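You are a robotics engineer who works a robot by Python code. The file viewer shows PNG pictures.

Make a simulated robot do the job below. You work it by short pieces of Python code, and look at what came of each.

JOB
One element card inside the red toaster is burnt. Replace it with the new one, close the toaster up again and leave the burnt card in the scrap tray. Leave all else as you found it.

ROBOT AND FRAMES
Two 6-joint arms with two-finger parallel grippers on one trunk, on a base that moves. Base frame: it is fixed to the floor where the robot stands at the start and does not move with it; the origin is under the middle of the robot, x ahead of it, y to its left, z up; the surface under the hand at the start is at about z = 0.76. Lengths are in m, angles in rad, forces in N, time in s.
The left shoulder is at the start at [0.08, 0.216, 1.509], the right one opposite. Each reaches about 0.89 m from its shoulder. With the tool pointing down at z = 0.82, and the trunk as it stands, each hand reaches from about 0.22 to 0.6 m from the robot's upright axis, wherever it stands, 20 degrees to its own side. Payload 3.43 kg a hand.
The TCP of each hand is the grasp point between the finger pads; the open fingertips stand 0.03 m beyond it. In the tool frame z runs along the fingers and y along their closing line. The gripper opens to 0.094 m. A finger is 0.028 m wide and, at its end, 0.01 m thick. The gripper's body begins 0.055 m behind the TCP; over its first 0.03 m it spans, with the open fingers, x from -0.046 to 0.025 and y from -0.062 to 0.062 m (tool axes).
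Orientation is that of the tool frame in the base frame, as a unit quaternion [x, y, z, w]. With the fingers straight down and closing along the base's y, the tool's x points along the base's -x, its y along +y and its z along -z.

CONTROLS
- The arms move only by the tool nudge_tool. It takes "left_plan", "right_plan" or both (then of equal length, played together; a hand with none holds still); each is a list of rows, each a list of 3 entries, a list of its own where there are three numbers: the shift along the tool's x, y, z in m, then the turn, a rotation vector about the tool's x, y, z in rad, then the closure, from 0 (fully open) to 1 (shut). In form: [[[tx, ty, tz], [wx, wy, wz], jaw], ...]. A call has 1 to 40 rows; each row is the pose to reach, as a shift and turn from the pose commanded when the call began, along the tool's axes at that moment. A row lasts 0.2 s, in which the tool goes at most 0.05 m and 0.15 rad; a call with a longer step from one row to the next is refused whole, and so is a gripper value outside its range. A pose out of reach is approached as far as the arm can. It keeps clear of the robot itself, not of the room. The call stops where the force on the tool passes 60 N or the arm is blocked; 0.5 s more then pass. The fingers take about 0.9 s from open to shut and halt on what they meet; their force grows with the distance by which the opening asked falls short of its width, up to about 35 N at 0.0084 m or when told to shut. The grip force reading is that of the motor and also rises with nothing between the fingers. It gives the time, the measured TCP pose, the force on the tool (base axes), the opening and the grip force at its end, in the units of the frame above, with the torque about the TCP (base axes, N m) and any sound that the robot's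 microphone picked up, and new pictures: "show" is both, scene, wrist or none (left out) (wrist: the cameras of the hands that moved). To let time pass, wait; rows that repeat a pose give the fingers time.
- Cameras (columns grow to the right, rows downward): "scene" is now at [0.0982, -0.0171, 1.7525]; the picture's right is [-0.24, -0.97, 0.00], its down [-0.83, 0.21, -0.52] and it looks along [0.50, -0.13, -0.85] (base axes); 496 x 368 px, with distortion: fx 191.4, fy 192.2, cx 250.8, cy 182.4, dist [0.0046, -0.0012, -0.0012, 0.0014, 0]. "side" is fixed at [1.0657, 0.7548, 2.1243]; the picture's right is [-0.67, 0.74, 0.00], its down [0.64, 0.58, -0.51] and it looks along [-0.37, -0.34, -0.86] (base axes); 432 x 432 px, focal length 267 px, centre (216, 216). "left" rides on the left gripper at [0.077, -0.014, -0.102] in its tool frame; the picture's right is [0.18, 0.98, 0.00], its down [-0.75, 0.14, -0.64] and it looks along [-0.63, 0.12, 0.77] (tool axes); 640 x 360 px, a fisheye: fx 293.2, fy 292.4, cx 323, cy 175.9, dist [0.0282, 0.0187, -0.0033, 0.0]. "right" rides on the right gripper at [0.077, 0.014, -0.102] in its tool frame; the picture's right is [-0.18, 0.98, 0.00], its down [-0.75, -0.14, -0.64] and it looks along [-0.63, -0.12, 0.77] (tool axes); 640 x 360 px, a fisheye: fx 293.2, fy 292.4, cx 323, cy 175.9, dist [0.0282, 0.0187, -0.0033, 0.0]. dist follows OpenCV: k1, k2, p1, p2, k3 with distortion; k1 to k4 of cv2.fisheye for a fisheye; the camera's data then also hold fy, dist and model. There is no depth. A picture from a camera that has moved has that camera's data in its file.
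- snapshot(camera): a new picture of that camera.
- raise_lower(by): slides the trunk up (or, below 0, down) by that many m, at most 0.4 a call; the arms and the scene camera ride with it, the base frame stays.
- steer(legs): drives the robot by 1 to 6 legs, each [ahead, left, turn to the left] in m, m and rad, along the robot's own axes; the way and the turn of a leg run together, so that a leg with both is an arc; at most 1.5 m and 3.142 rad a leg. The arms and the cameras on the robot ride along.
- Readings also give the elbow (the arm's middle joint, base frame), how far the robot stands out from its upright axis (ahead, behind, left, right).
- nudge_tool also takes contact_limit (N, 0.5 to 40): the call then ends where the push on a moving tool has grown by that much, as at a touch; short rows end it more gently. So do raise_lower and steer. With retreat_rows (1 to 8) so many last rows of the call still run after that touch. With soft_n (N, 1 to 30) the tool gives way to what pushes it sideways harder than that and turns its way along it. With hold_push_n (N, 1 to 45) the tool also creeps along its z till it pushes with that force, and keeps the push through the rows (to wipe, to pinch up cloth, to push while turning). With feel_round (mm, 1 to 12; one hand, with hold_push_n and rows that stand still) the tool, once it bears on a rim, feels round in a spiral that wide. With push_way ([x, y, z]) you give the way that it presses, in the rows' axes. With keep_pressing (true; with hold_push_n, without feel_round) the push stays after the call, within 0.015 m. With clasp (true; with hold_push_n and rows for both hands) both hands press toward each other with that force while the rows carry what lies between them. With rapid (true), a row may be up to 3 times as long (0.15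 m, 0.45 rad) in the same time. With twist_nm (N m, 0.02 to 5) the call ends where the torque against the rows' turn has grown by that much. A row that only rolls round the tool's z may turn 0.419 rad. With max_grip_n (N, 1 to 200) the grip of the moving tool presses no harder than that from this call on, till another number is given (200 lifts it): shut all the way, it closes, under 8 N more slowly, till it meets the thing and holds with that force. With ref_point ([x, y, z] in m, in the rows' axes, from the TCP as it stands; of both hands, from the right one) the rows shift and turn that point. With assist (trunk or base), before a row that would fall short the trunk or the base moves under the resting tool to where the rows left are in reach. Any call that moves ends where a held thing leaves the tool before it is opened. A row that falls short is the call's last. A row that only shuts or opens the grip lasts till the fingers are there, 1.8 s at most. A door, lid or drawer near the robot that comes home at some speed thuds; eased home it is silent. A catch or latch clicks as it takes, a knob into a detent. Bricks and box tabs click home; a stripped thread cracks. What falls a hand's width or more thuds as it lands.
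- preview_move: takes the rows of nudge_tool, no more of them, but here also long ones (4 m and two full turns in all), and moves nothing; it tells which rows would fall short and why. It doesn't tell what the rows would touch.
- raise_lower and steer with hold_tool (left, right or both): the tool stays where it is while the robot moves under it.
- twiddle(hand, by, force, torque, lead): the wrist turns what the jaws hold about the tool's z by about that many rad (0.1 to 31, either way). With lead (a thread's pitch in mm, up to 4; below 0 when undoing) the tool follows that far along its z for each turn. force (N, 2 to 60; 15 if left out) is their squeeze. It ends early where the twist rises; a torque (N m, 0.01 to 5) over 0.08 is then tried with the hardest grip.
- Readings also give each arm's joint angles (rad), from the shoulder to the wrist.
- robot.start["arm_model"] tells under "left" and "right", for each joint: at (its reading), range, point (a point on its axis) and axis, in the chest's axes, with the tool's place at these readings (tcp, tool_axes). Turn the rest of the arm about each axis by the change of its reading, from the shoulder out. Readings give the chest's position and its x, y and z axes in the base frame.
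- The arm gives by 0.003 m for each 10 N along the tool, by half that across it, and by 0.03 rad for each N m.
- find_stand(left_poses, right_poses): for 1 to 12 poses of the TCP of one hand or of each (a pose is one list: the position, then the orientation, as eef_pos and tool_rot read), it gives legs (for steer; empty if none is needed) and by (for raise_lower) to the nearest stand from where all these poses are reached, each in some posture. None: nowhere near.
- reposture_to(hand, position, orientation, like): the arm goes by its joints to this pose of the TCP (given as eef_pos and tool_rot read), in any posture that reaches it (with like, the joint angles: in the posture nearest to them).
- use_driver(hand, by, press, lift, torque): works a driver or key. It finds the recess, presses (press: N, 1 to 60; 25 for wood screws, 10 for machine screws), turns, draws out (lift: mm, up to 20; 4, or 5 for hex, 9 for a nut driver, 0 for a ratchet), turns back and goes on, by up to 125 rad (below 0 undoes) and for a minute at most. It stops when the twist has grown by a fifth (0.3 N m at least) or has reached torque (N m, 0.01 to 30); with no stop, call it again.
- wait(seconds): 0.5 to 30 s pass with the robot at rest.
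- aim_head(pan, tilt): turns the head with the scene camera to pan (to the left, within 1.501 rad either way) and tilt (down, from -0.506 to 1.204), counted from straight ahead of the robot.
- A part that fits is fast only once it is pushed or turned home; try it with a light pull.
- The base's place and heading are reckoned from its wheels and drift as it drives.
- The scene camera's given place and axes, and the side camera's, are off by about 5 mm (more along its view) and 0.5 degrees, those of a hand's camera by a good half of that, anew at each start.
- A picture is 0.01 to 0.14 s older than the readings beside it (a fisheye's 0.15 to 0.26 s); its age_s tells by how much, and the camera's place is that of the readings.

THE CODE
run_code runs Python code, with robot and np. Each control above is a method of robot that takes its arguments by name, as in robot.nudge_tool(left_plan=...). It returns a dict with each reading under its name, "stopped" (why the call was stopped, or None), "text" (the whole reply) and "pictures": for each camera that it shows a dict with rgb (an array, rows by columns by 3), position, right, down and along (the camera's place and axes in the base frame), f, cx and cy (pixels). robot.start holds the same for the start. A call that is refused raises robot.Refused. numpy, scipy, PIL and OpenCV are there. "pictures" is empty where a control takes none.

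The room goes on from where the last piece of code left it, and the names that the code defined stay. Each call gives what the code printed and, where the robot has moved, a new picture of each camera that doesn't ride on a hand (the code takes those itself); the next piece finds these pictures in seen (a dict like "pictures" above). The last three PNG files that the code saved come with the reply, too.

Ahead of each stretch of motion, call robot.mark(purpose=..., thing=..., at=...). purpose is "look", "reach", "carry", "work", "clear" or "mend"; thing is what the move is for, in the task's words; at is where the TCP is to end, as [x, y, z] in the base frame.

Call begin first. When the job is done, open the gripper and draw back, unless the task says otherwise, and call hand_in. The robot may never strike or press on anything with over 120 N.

Request:
begin()

```text
The code runs in /workdir/runs/start0.
time: 0.0
left_eef_pos: [0.5204, 0.0818, 1.0533]
left_tool_rot: [-0.002, 1.0, 0.0, 0.0]
left_ft_force: [-0.7, -0.1, -0.2]
left_moment: [0.02, 0.02, -0.01]
left_gripper_width: 0.0941
left_grasp_force: 0.0
left_joint angles: [-0.295, 0.323, 0.0, 1.623, 0.0, -1.946, 0.295]
left_elbow: [0.2223, 0.1708, 1.1766]
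right_eef_pos: [0.4637, -0.2724, 1.0465]
right_tool_rot: [0.0, 1.0, -0.001, 0.001]
right_ft_force: [0.1, -0.1, 0.2]
right_moment: [0.01, 0.03, 0.01]
right_gripper_width: 0.0939
right_grasp_force: 0.0
right_joint angles: [0.147, 0.127, 0.0, 1.871, 0.0, -1.998, -0.147]
right_elbow: [0.1629, -0.2303, 1.1548]
trunk travel left (down, up): [-0.84, 0.0]
robot x, y, heading: [0.0024, 0.0008, -0.001]
stands out: [0.567, 0.332, 0.304, 0.334]
chest position: [-0.0002, 0.0006, 1.5093]
chest axes: [[1.0, 0.0, -0.0002], [0.0, 1.0, 0.0], [0.0002, 0.0, 1.0]]
head pan, tilt: [-0.246, 1.025]
at 0 s; pictures: scene, side
```

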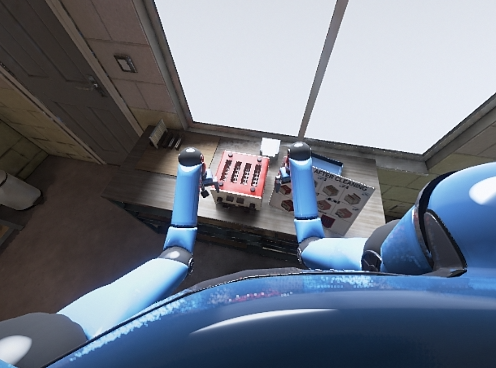

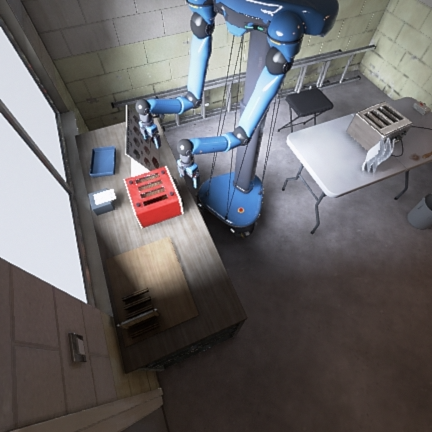

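```python
from PIL import Image
import cv2, json
print(robot.start.keys())
def save(p,name,crop=None,s=1):
    im=Image.fromarray(p['rgb'] if isinstance(p,dict) else p)
    if crop: im=im.crop(crop)
    if s!=1: im=im.resize((int(im.width*s),int(im.height*s)),Image.LANCZOS)
    im.save(name)
P={}
for c in ['left','right','scene','side']:
    r=robot.snapshot(camera=c)
    P[c]=r['pictures'][c]
    print(c,{k:v for k,v in P[c].items() if k!='rgb'})
save(P['left'],'l.png',s=2);save(P['right'],'r.png',s=2);save(P['scene'],'s.png',crop=(130,110,400,260),s=5)
print(robot.start['arm_model'])
```

```text
dict_keys(['stopped', 'text', 'time', 'left_eef_pos', 'left_tool_rot', 'left_ft_force', 'left_moment', 'left_gripper_width', 'left_grasp_force', 'left_joint angles', 'left_elbow', 'right_eef_pos', 'right_tool_rot', 'right_ft_force', 'right_moment', 'right_gripper_width', 'right_grasp_force', 'right_joint angles', 'right_elbow', 'trunk travel left (down, up)', 'robot x, y, heading', 'stands out', 'chest position', 'chest axes', 'head pan, tilt', 'pictures', 'arm_model'])
left {'position': array([0.4422, 0.0674, 1.1567]), 'right': array([-1.845e-01,  9.828e-01,  4.000e-04]), 'down': array([0.7536, 0.1412, 0.642 ]), 'along': array([ 0.6309,  0.1187, -0.7667]), 'f': 293.2, 'cx': 323.0, 'cy': 175.9, 'fy': 292.4, 'dist': array([ 0.0282,  0.0187, -0.0033,  0.    ]), 'model': 'fisheye', 'age_s': 0.193}
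right {'position': array([ 0.3854, -0.2562,  1.1475]), 'right': array([ 1.849e-01,  9.828e-01, -1.000e-04]), 'down': array([ 0.753 , -0.1416,  0.6426]), 'along': array([ 0.6315, -0.1189, -0.7662]), 'f': 293.2, 'cx': 323.0, 'cy': 175.9, 'fy': 292.4, 'dist': array([ 0.0282,  0.0187, -0.0033,  0.    ]), 'model': 'fisheye', 'age_s': 0.206}
scene {'position': array([ 0.0982, -0.0171,  1.7525]), 'right': array([-0.2429, -0.9701,  0.    ]), 'down': array([-0.8294,  0.2076, -0.5187]), 'along': array([ 0.5031, -0.126 , -0.855 ]), 'f': 191.4, 'cx': 250.8, 'cy': 182.4, 'fy': 192.2, 'dist': array([ 0.0046, -0.0012, -0.0012,  0.0014,  0.    ]), 'model': 'radial', 'age_s': 0.039}
side {'position': array([1.0657, 0.7548, 2.1243]), 'right': array([-0.6724,  0.7402,  0.    ]), 'down': array([ 0.6388,  0.5803, -0.5053]), 'along': array([-0.374 , -0.3397, -0.863 ]), 'f': 266.8, 'cx': 216.0, 'cy': 216.0, 'age_s': 0.037}
{'left': {'at': [-0.29583, 0.32219, 0.0, 1.62403, 0.0, -1.94604, 0.29583], 'range': [[-1.8675, 1.8675], [-1.15192, 2.16421], [0.0, 0.0], [0.03491, 2.56563], [-2.86234, 2.86234], [-2.00713, 2.00713], [-3.00197, 3.00197]], 'point': [[0.0797, 0.2157, 0.1021], [0.0797, 0.2157, 0.0002], [0.1126, 0.2056, -0.1029], [0.2231, 0.172, -0.3318], [0.3265, 0.1405, -0.329], [0.5187, 0.0819, -0.2498], [0.5187, 0.0819, -0.3198]], 'axis': [[-0.0002, 0.0, 1.0], [-0.2915, -0.9566, 0.0], [0.0, 0.0, 0.0], [-0.2915, -0.9566, 0.0], [-0.8899, 0.2712, -0.3667], [-0.2915, -0.9566, -0.0001], [-0.0002, 0.0, 1.0]], 'slides': [False, False, False, False, False, False, False], 'tcp': [0.5187, 0.0819, -0.4548], 'tool_axes': [[-1.0, 0.0, -0.0002], [0.0, 1.0, 0.0], [0.0002, 0.0, -1.0]]}, 'right': {'at': [0.14626, 0.12776, 0.0, 1.87029, 0.0, -1.99788, -0.14643], 'range': [[-1.8675, 1.8675], [-1.15192, 2.16421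], [0.0, 0.0], [0.03491, 2.56563], [-2.86234, 2.86234], [-2.00713, 2.00713], [-3.00197, 3.00197]], 'point': [[0.0797, -0.2156, 0.1021], [0.0797, -0.2156, 0.0002], [0.0934, -0.2176, -0.1076], [0.1617, -0.2277, -0.3545], [0.2684, -0.2434, -0.3461], [0.4628, -0.272, -0.2566], [0.4628, -0.2721, -0.3266]], 'axis': [[0.0002, 0.0, -1.0], [-0.1458, -0.9893, 0.0], [0.0, 0.0, 0.0], [-0.1458, -0.9893, 0.0], [0.9003, -0.1327, 0.4145], [-0.1458, -0.9893, 0.0001], [0.0003, -0.0001, -1.0]], 'slides': [False, False, False, False, False, False, False], 'tcp': [0.4629, -0.2721, -0.4616], 'tool_axes': [[-1.0, 0.0, -0.0003], [0.0, 1.0, -0.0001], [0.0003, -0.0001, -1.0]]}}
at 0 s; pictures: l.png, r.png, s.png
```

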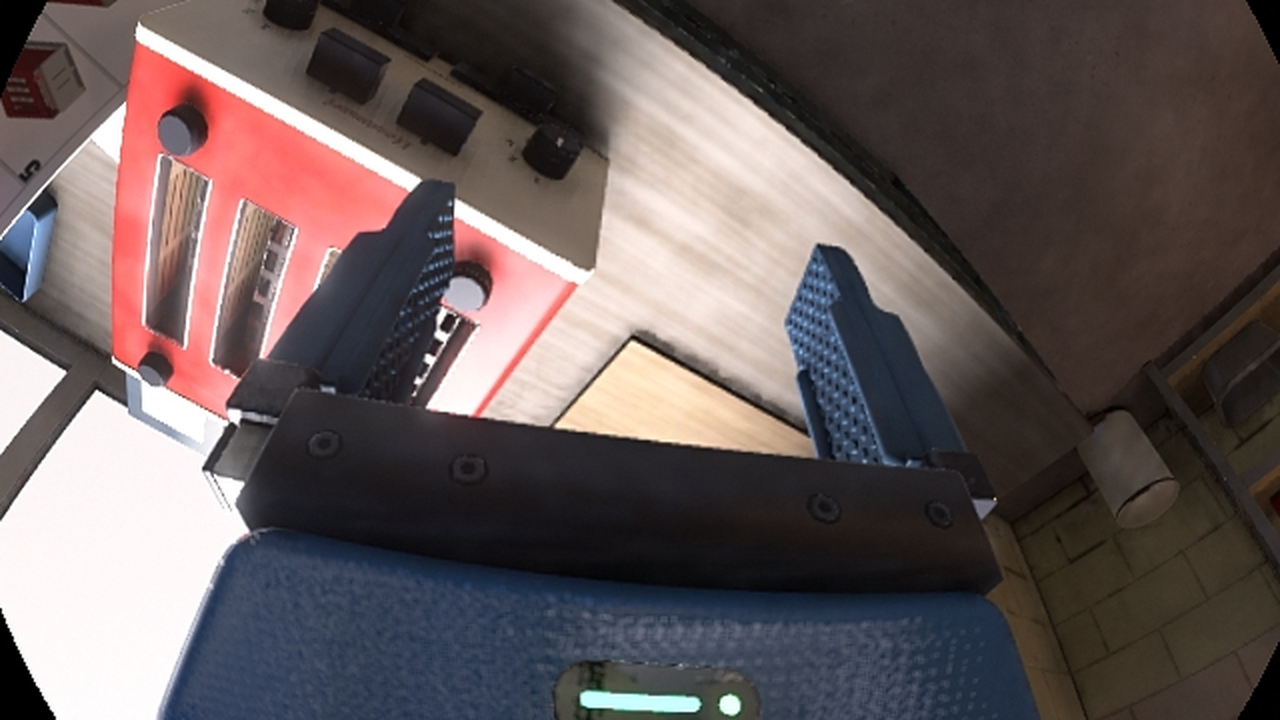

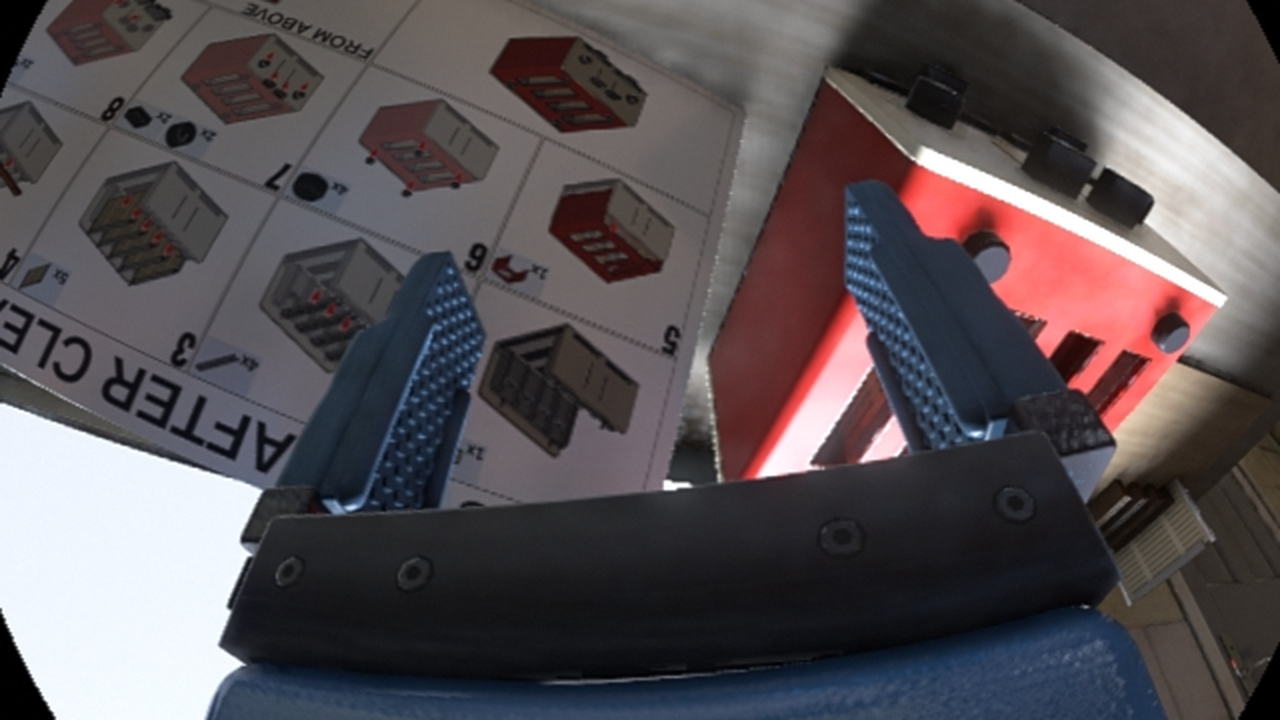

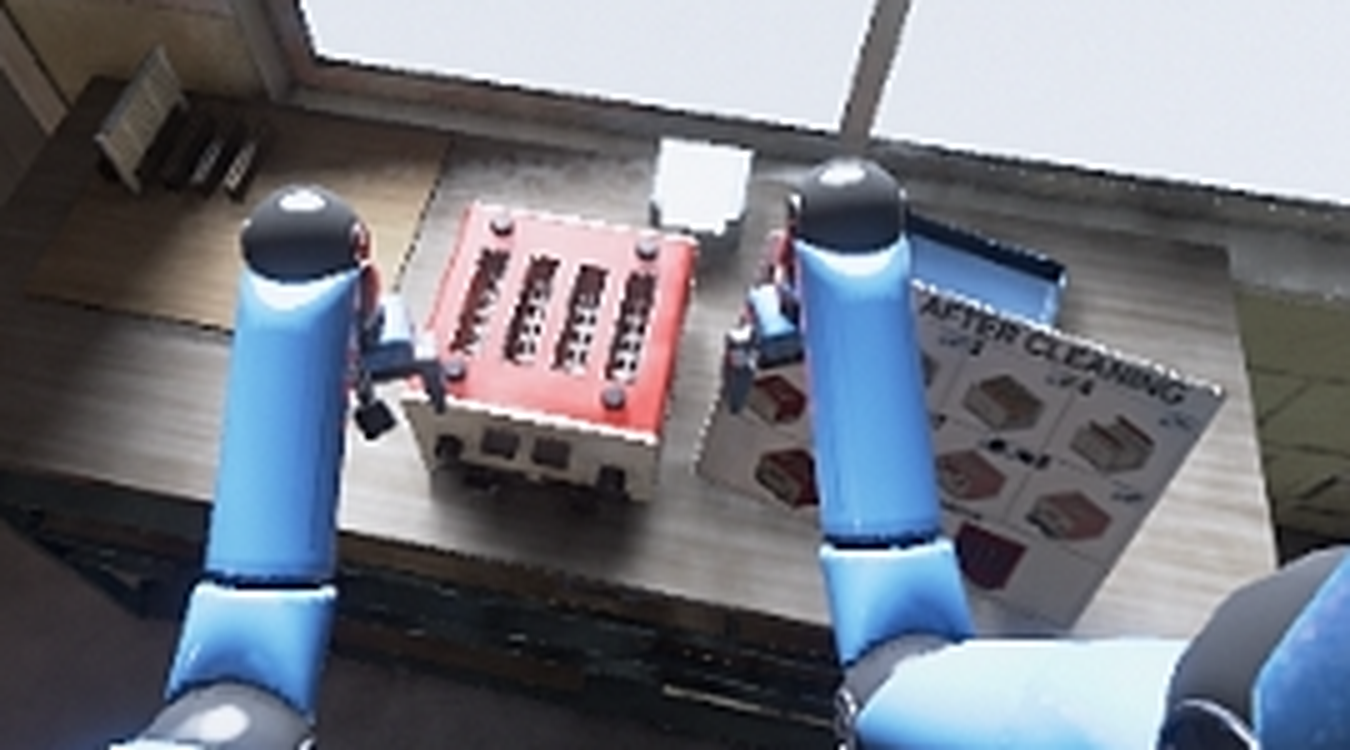

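```python
def proj(p,X):
    X=np.atleast_2d(np.array(X,float))
    d=X-np.array(p['position'])
    x=d@np.array(p['right']);y=d@np.array(p['down']);z=d@np.array(p['along'])
    f=p['f'];fy=p.get('fy',f);m=p.get('model')
    if m=='fisheye':
        r=np.hypot(x,y);th=np.arctan2(r,z);k=p['dist']
        td=th*(1+k[0]*th**2+k[1]*th**4+k[2]*th**6+k[3]*th**8)
        s=td/np.maximum(r,1e-12);u=x*s;v=y*s
    else:
        u=x/z;v=y/z
        if m=='radial':
            k1,k2,p1,p2,k3=p['dist'];r2=u*u+v*v;rad=1+k1*r2+k2*r2**2+k3*r2**3
            u,v=u*rad+2*p1*u*v+p2*(r2+2*u*u),v*rad+p1*(r2+2*v*v)+2*p2*u*v
    return np.stack([p['cx']+f*u,p['cy']+fy*v],-1)
def ray(p,uv):
    f=p['f'];fy=p.get('fy',f);m=p.get('model')
    u=(uv[0]-p['cx'])/f;v=(uv[1]-p['cy'])/fy
    if m=='fisheye':
        td=np.hypot(u,v);th=td;k=p['dist']
        for i in range(20): th=td/(1+k[0]*th**2+k[1]*th**4+k[2]*th**6+k[3]*th**8)
        s=np.sin(th)/max(td,1e-12);d=np.array([u*s,v*s,np.cos(th)])
    else:
        x,y=u,v
        if m=='radial':
            k1,k2,p1,p2,k3=p['dist']
            for i in range(20):
                r2=x*x+y*y;rad=1+k1*r2+k2*r2**2+k3*r2**3
                x,y=(u-2*p1*x*y-p2*(r2+2*x*x))/rad,(v-p1*(r2+2*y*y)-2*p2*x*y)/rad
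        d=np.array([x,y,1.]);d/=np.linalg.norm(d)
    D=d[0]*np.array(p['right'])+d[1]*np.array(p['down'])+d[2]*np.array(p['along'])
    return D/np.linalg.norm(D)
def onz(p,uv,z):
    d=ray(p,uv);o=np.array(p['position']);return o+d*(z-o[2])/d[2]
def tri(obs):
    A=np.zeros((3,3));b=np.zeros(3)
    for p,uv in obs:
        d=ray(p,uv);M=np.eye(3)-np.outer(d,d);A+=M;b+=M@np.array(p['position'])
    X=np.linalg.solve(A,b)
    return X,[np.round(proj(p,X)[0]-np.array(uv),1).tolist() for p,uv in obs]
def virt(p,look,up=(0,0,1),fov=60,W=1200,H=900):
    o=np.array(p['position']);a=np.array(look,float)-o;a/=np.linalg.norm(a)
    r=np.cross(a,up);r/=np.linalg.norm(r);dn=np.cross(a,r)
    f=W/2/np.tan(np.radians(fov/2))
    u,v=np.meshgrid(np.arange(W)-W/2,np.arange(H)-H/2)
    D=a+u[...,None]/f*r+v[...,None]/f*dn
    m=proj(p,o+D.reshape(-1,3)).reshape(H,W,2).astype(np.float32)
    im=cv2.remap(p['rgb'],m[...,0],m[...,1],cv2.INTER_CUBIC)
    return dict(rgb=im,position=o,right=r,down=dn,along=a,f=f,cx=W/2,cy=H/2)
def gam(im,g=0.6):
    return (255*(im/255.)**g).astype(np.uint8)
def plane(p,o,ex,ey,w,h,res=0.0005):
    # picture of plane: top-left o, right ex, down ey
    W=int(w/res);H=int(h/res)
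    u,v=np.meshgrid(np.arange(W)*res,np.arange(H)*res)
    X=np.array(o)+u[...,None]*np.array(ex)+v[...,None]*np.array(ey)
    m=proj(p,X.reshape(-1,3)).reshape(H,W,2).astype(np.float32)
    return cv2.remap(p['rgb'],m[...,0],m[...,1],cv2.INTER_CUBIC)
o=P['right']['position']
v=virt(P['right'],o+ray(P['right'],(170,100)),fov=80,W=1400,H=1100)
save(gam(v['rgb'],0.7),'r.png')
save(P['side'],'s.png',crop=(70,90,250,360),s=5)
save(gam(P['scene']['rgb'],0.7),'l.png',crop=(260,150,390,245),s=10)
```

```text
at 0 s; pictures: r.png, s.png, l.png
```

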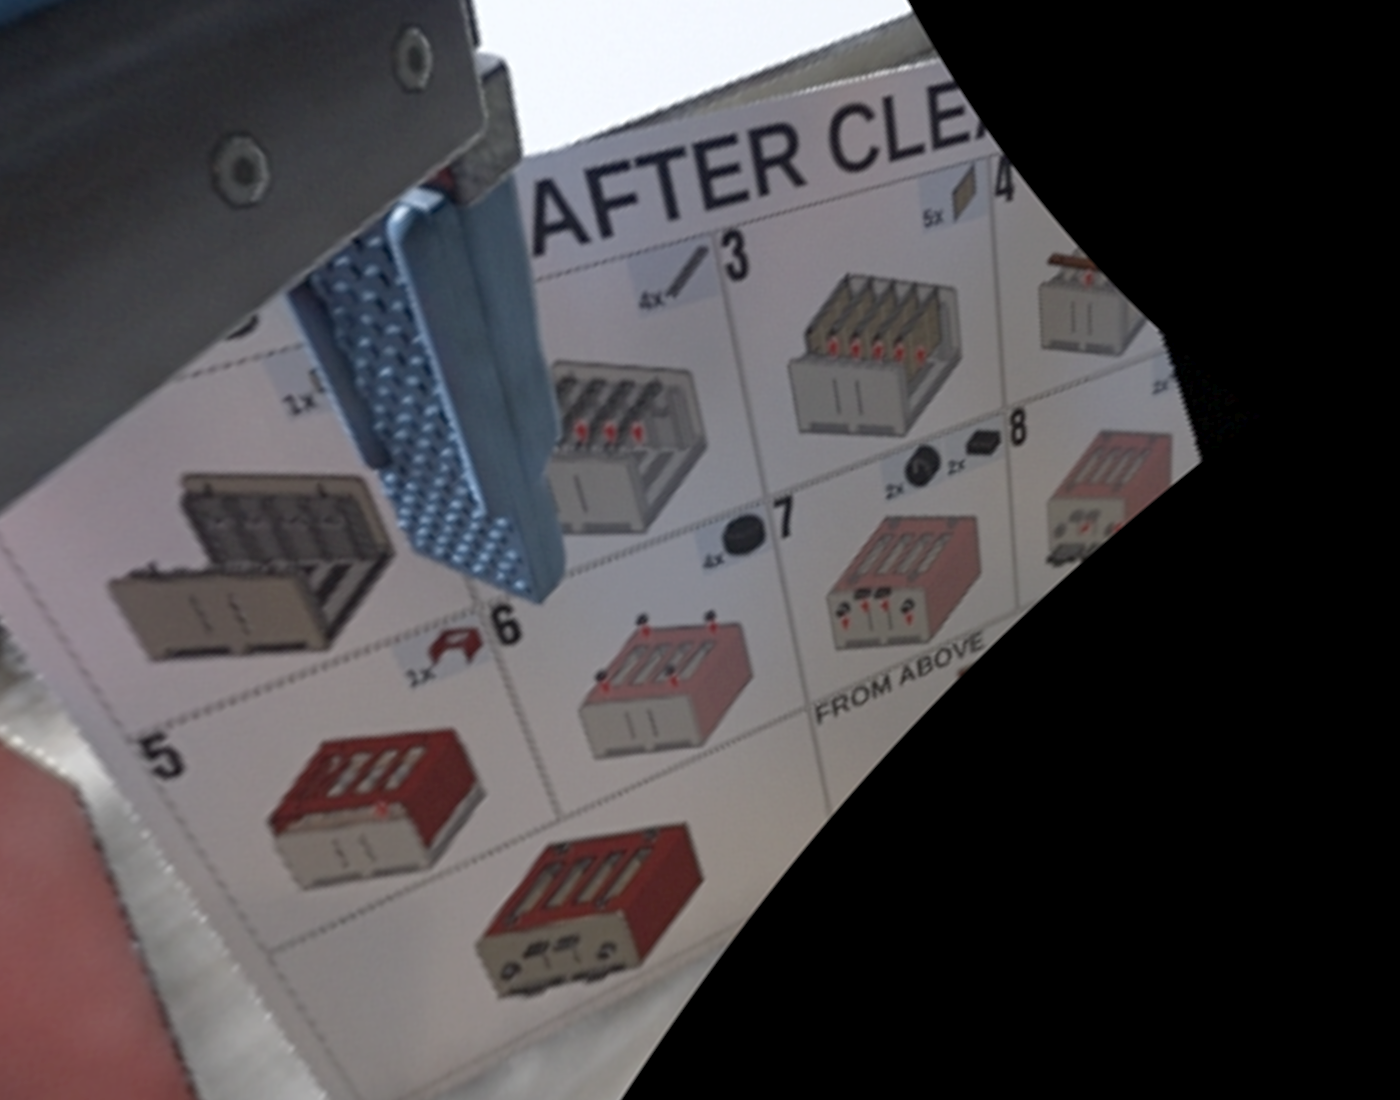

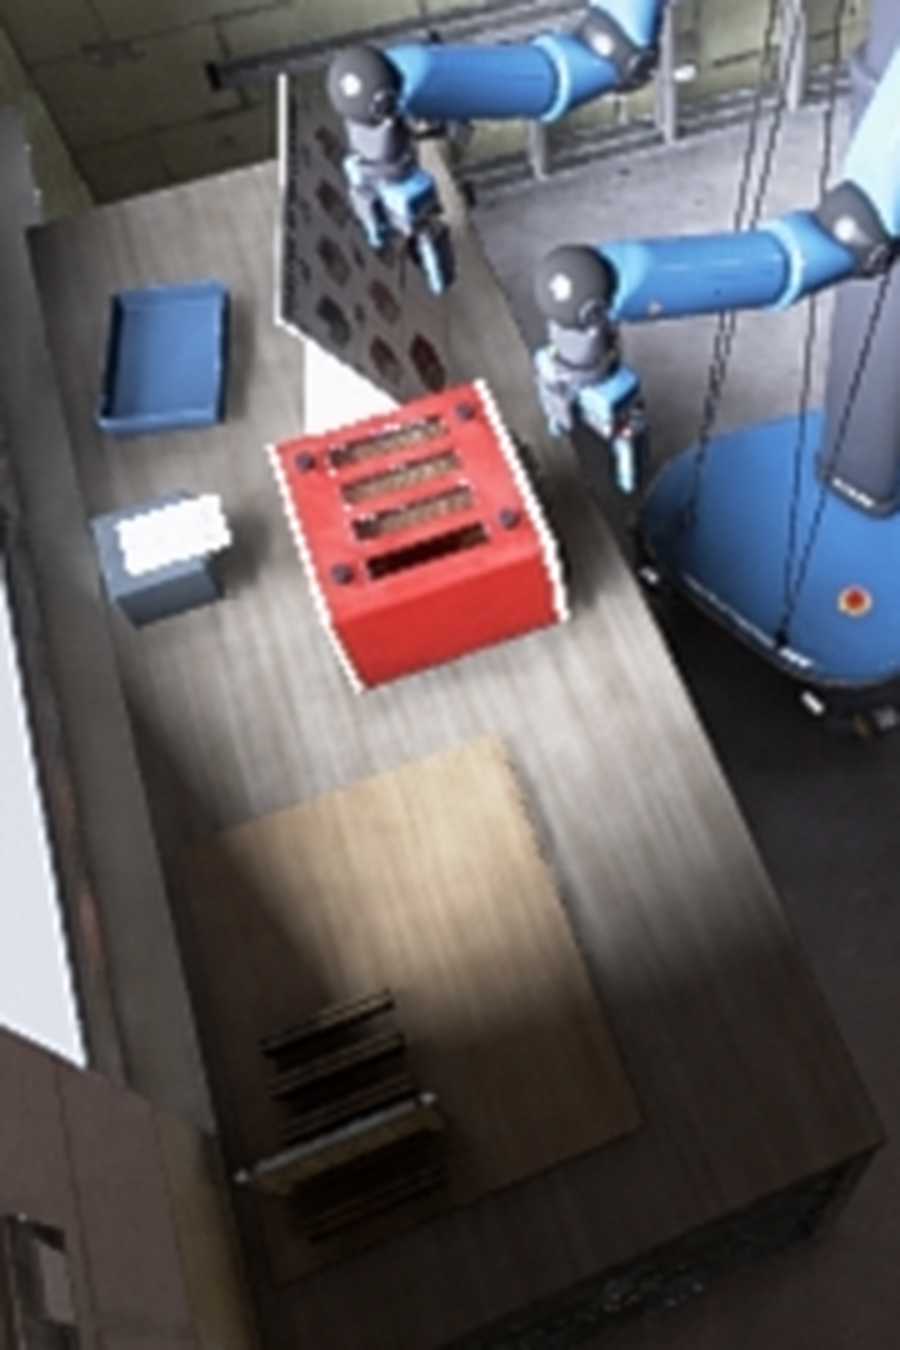

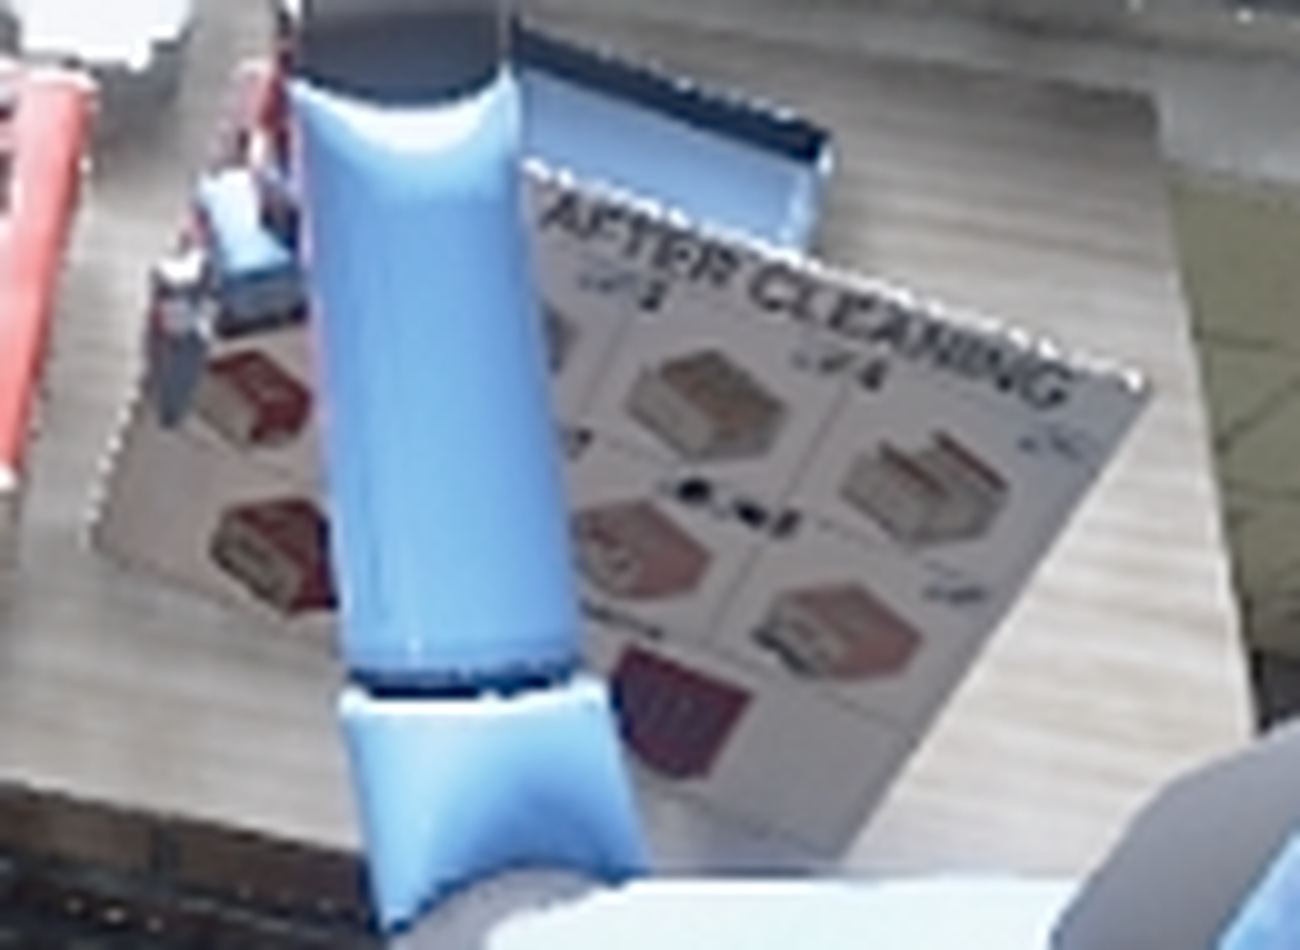

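```python
def px(u,v,crop=(0,0),s=1): return (crop[0]+u/s-0.5,crop[1]+v/s-0.5)
L,R,S,D=P['left'],P['right'],P['scene'],P['side']
sc=lambda u,v:px(u,v,(130,110),5); sd=lambda u,v:px(u,v,(70,90),5); h2=lambda u,v:px(u,v,(0,0),2)
print('NR',tri([(L,h2(178,134)),(R,h2(990,264)),(S,sc(613,397)),(D,sd(465,410))]))
print('NR',tri([(L,h2(178,134)),(R,h2(990,264))]))
print('NL',tri([(L,h2(465,293)),(R,h2(1174,337)),(S,sc(455,370)),(D,sd(508,517))]))
print('NL',tri([(L,h2(465,293)),(R,h2(1174,337))]))
print('FR',tri([(L,h2(152,373)),(S,sc(647,247)),(D,sd(305,461))]))
print('FL',tri([(S,sc(502,225)),(D,sd(342,573))]))
print('corner',tri([(L,h2(137,30)),(R,h2(917,157))]),tri([(L,h2(588,277)),(R,h2(1223,301))]))
def topmap(p,z,x0=0.2,x1=0.95,y0=-0.8,y1=0.8,res=0.001,g=0.7,grid=0.1):
    im=gam(plane(p,(x1,y1,z),(0,-1,0),(-1,0,0),y1-y0,x1-x0,res),g).copy()
    for x in np.arange(np.ceil(x0/grid-1e-6)*grid,x1,grid):
        r=int((x1-x)/res);cv2.line(im,(0,r),(im.shape[1],r),(0,255,0),1);cv2.putText(im,'%.2f'%x,(2,r-2),0,0.5,(255,255,0),1)
    for y in np.arange(np.ceil(y0/grid-1e-6)*grid,y1,grid):
        c=int((y1-y)/res);cv2.line(im,(c,0),(c,im.shape[0]),(0,255,0),1);cv2.putText(im,'%.2f'%y,(c+2,14),0,0.5,(255,255,0),1)
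    return im
save(topmap(S,0.76),'s.png');save(topmap(D,0.76),'l.png')
v=virt(L,(0.58,-0.08,0.92),up=(1,0,0),fov=70,W=1300,H=1000);save(gam(v['rgb'],0.8),'r.png')
```

```text
NR (array([ 0.53614025, -0.13091447,  0.94087574]), [[-1.7, 3.2], [-5.2, 3.7], [-0.5, 0.6], [0.9, -0.1]])
NR (array([ 0.53216147, -0.12676836,  0.94211792]), [[0.1, -0.3], [-0.0, 0.3]])
NL (array([0.60355076, 0.01278908, 0.94116623]), [[0.0, 3.3], [-4.8, 2.5], [-0.4, 0.5], [0.9, -0.5]])
NL (array([0.59646413, 0.01393709, 0.94560362]), [[0.0, -0.1], [0.0, 0.1]])
FR (array([ 0.70743481, -0.21612998,  0.93441529]), [[-0.0, 2.8], [0.3, 0.7], [-0.0, 0.1]])
FL (array([ 0.77592138, -0.06840224,  0.9381521 ]), [[-0.2, 0.2], [-0.2, -0.1]])
corner (array([ 0.48665105, -0.15905591,  0.92336351]), [[0.4, -1.7], [-0.1, 1.8]]) (array([0.58833019, 0.06754556, 0.93114067]), [[-0.0, -0.0], [0.0, 0.0]])
at 0 s; pictures: s.png, l.png, r.png
```

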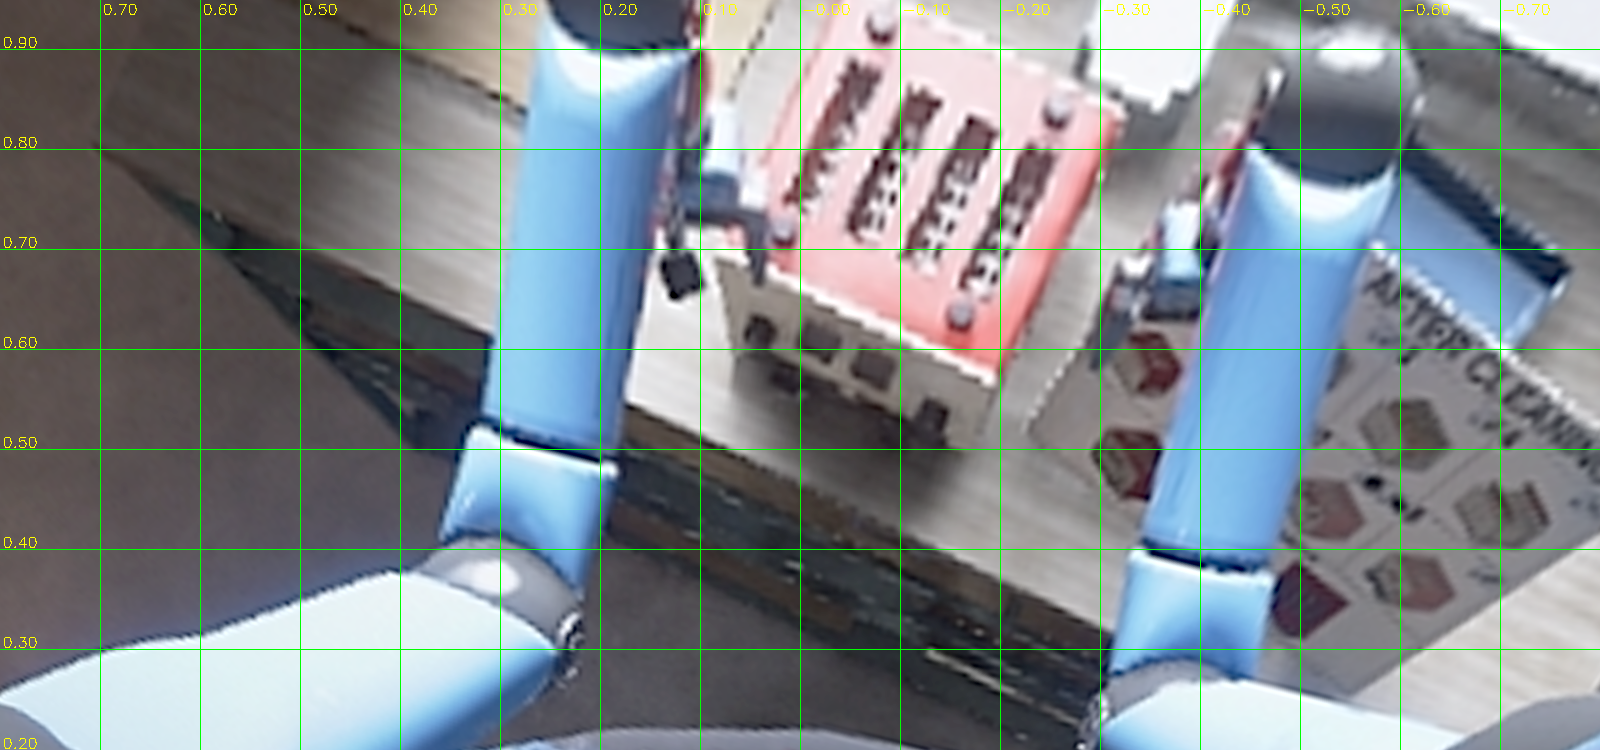

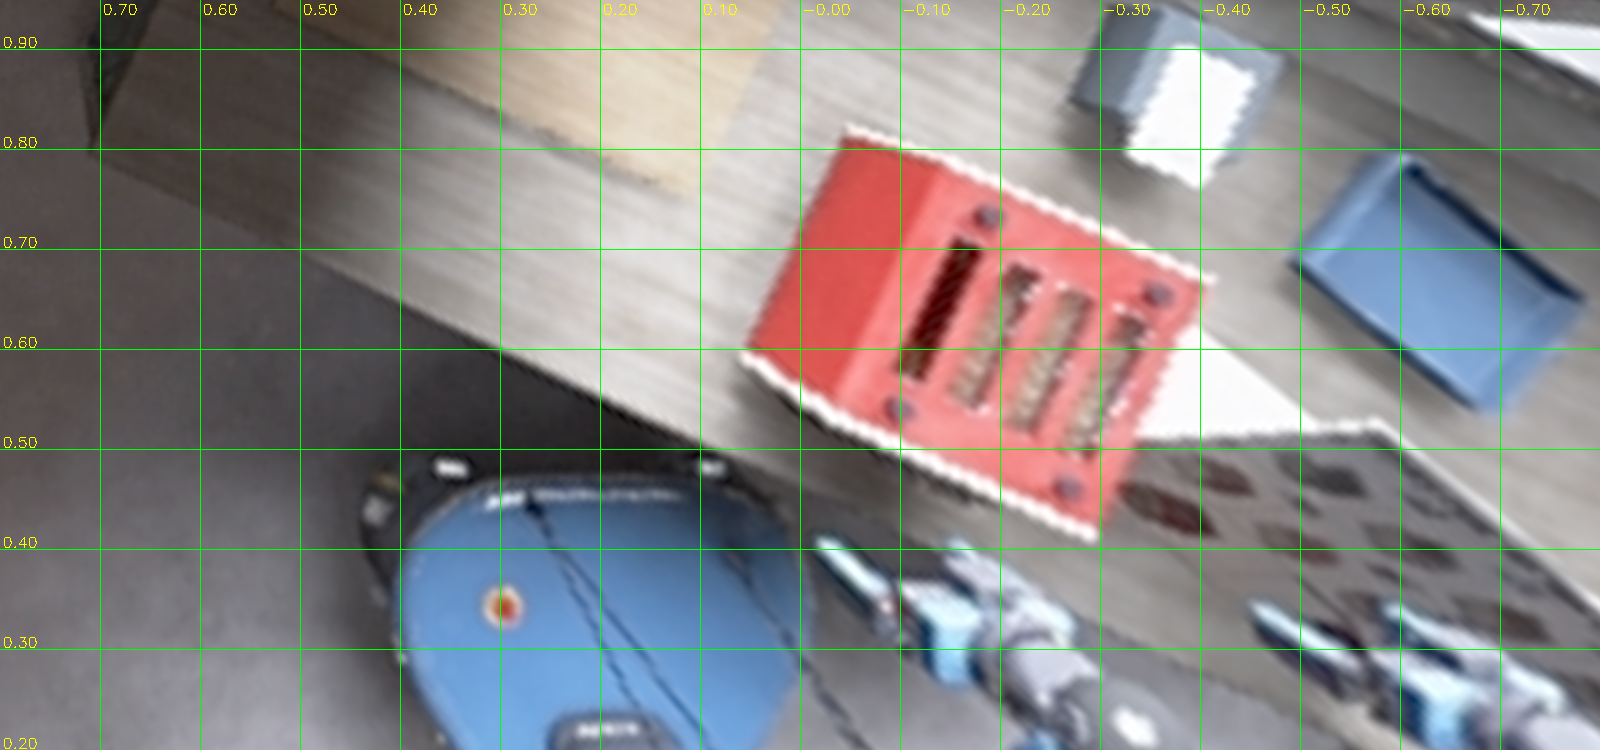

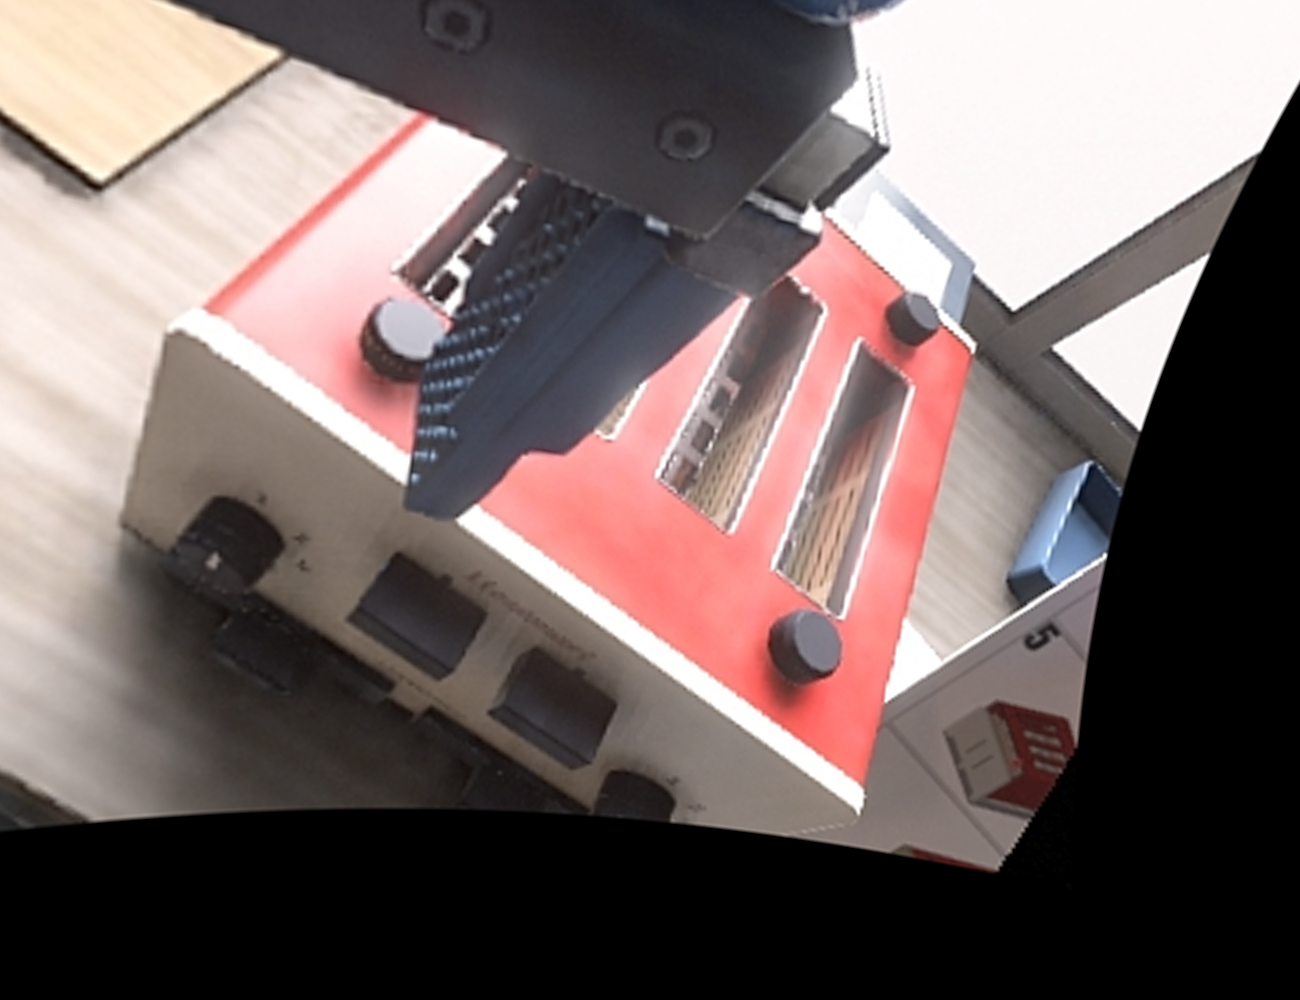

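```python
th0=np.radians(-24.3)
EA=np.array([np.cos(th0),np.sin(th0),0]);EB=np.array([-np.sin(th0),np.cos(th0),0]);EZ=np.array([0,0,1.])
def W(a,b,z): return a*EA+b*EB+z*EZ
def AB(X): X=np.array(X);return np.array([X@EA,X@EB,X[2]])
def bmap(p,z,a0=0.3,a1=1.15,b0=-0.75,b1=1.1,res=0.00125,g=0.7,grid=0.1):
    im=gam(plane(p,W(a1,b1,z),-EB,-EA,b1-b0,a1-a0,res),g).copy()
    if grid:
      for x in np.arange(np.ceil(a0/grid-1e-6)*grid,a1,grid):
        r=int(round((a1-x)/res));cv2.line(im,(0,r),(im.shape[1],r),(0,255,0),1);cv2.putText(im,'%.2f'%x,(2,r-2),0,0.5,(255,255,0),1)
      for y in np.arange(np.ceil(b0/grid-1e-6)*grid,b1,grid):
        c=int(round((b1-y)/res));cv2.line(im,(c,0),(c,im.shape[0]),(0,255,0),1);cv2.putText(im,'%.2f'%y,(c+2,14),0,0.5,(255,255,0),1)
    return im
save(bmap(S,0.76,g=0.6),'s.png');save(bmap(D,0.76,g=0.6),'l.png')
for X in [(0.5322,-0.1268,0.942),(0.5965,0.0139,0.9456),(0.7074,-0.216,0.934),(0.776,-0.068,0.938)]: print(AB(X))
v=virt(R,R['position']+ray(R,(580,275)),fov=25,W=1000,H=800);save(gam(v['rgb'],0.6),'r.png')
```

```text
[0.53722884 0.10344201 0.942     ]
[0.537932   0.25813682 0.9456    ]
[0.73361378 0.09424215 0.934     ]
[0.73523192 0.25735972 0.938     ]
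at 0 s; pictures: s.png, l.png, r.png
```

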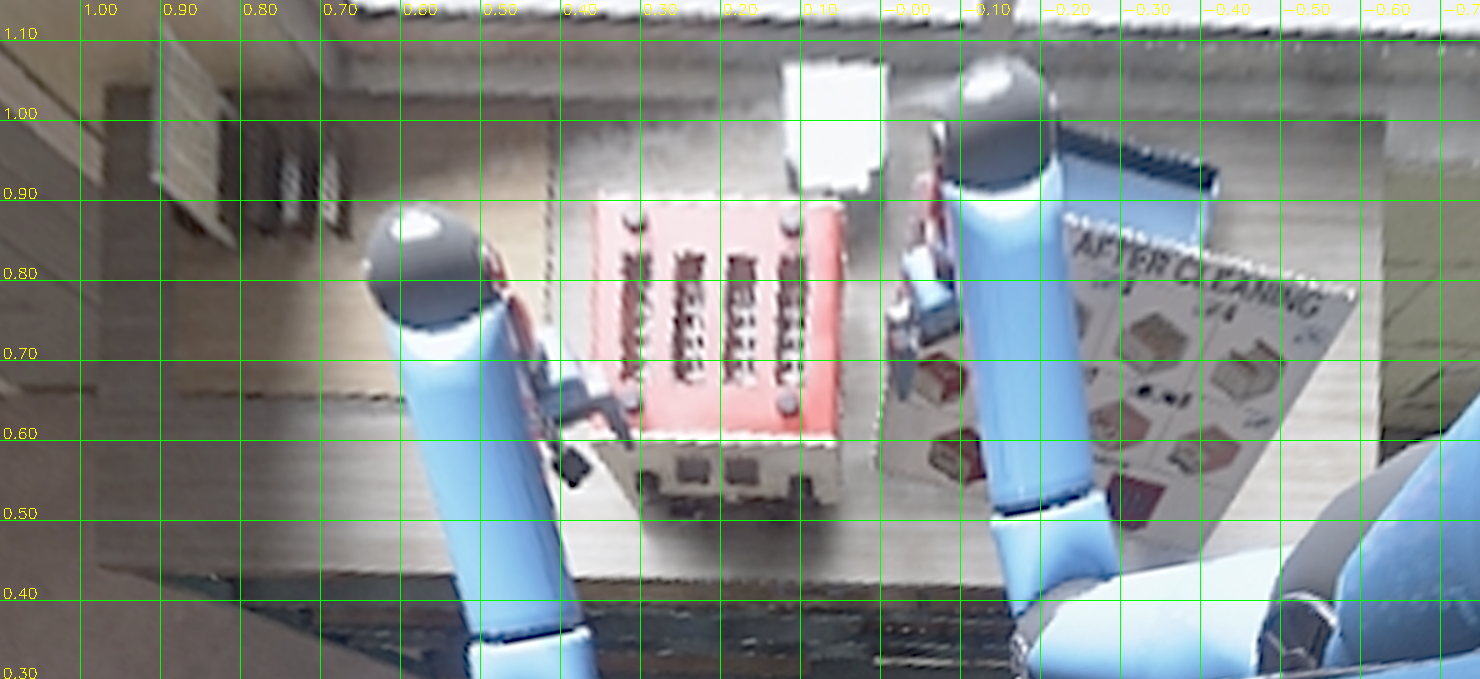

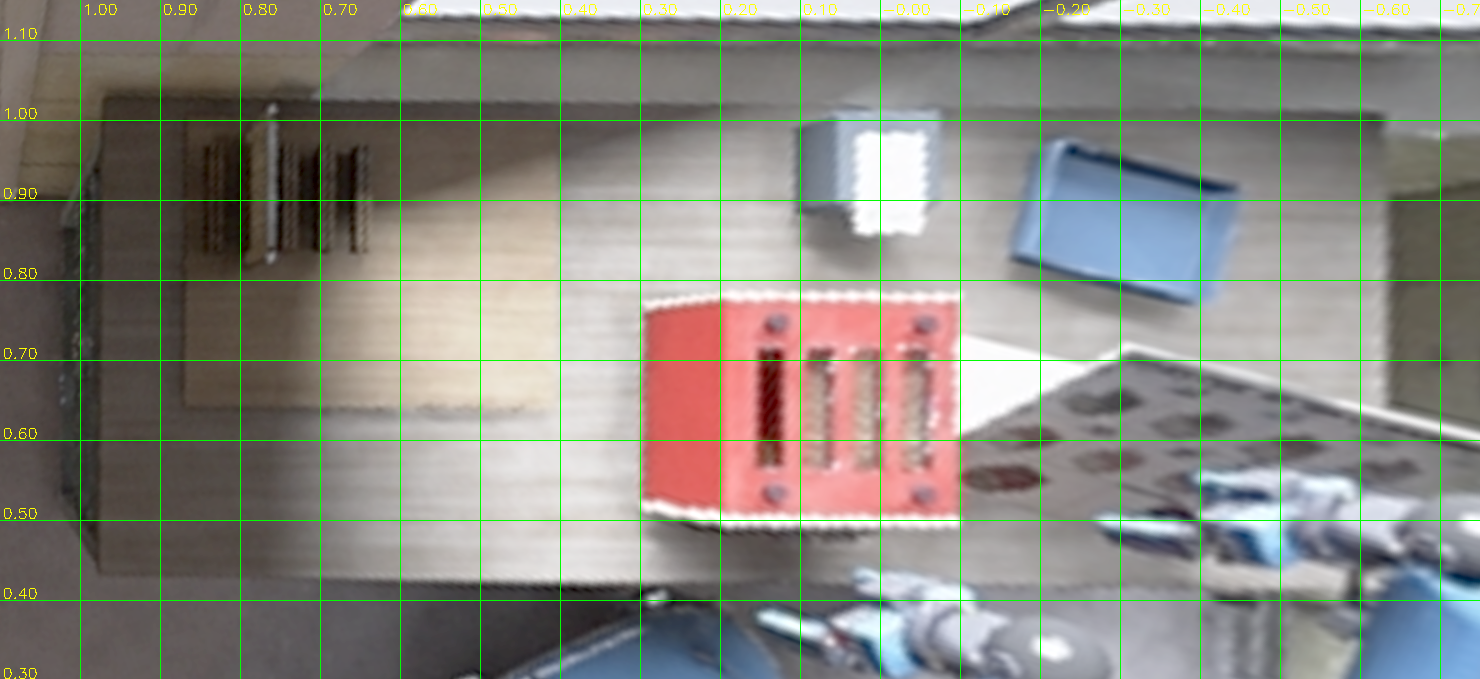

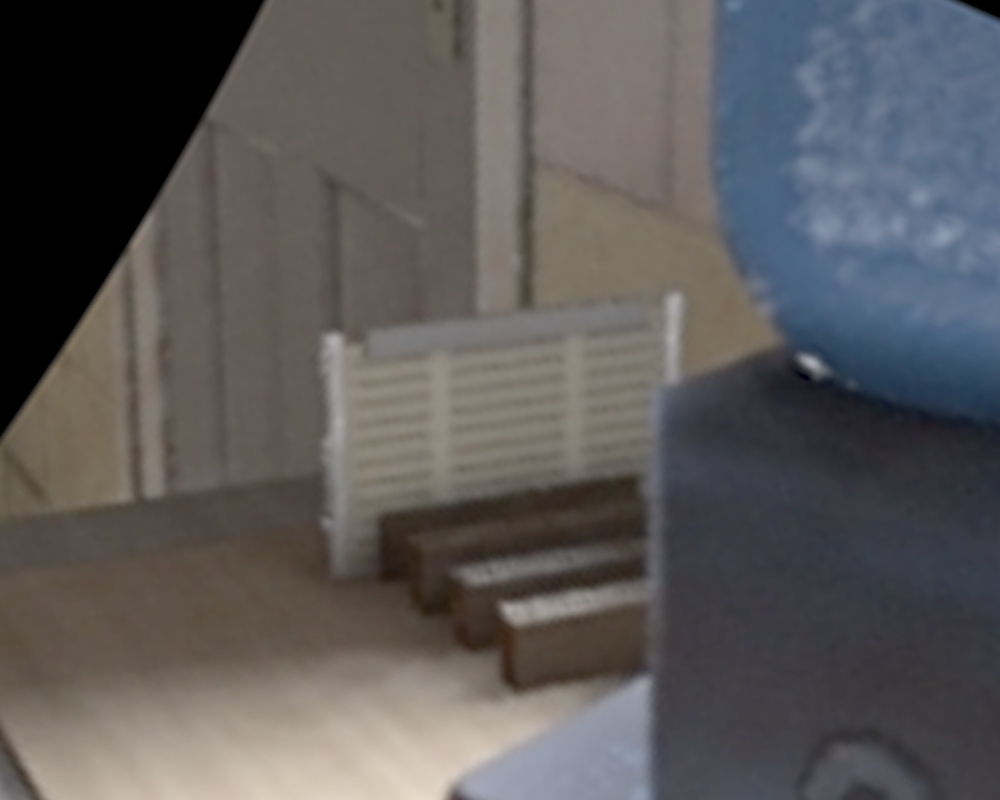

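```python
save(topmap(D,0.08,x0=-0.5,x1=0.6,y0=-0.6,y1=0.6,res=0.00125,g=0.5),'s.png')
save(gam(D['rgb'],0.6),'l.png',crop=(170,150,290,260),s=8)
save(gam(D['rgb'],0.6),'r.png',s=3)
# board top right corner, card top corners
print('board TR',AB(tri([(S,px(1150,385,(260,150),10)),(D,sd(283,75))])[0]))
print('board BL',AB(onz(S,px(95,545,(260,150),10),0.76)))
print('card near',tri([(S,sc(97,138)),(D,sd(430,1099)),(v,(333,337))]))
print('card far',tri([(S,sc(161,48)),(D,sd(240,1176)),(v,(675,295))]))
print(AB(tri([(S,sc(97,138)),(D,sd(430,1099)),(v,(333,337))])[0]),AB(tri([(S,sc(161,48)),(D,sd(240,1176)),(v,(675,295))])[0]))
```

```text
board TR [ 0.59958728 -0.43265229  1.02684661]
board BL [0.56677498 0.00478773 0.76      ]
card near (array([1.06650998, 0.39121988, 0.89262097]), [[-1.3, 0.5], [-0.2, -0.7], [14.5, 2.1]])
card far (array([1.21827323, 0.31719798, 0.89131971]), [[-1.6, 0.1], [0.0, -1.0], [16.3, 7.0]])
[0.81102809 0.79544325 0.89262097] [0.97980669 0.7904322  0.89131971]
at 0 s; pictures: s.png, l.png, r.png
```

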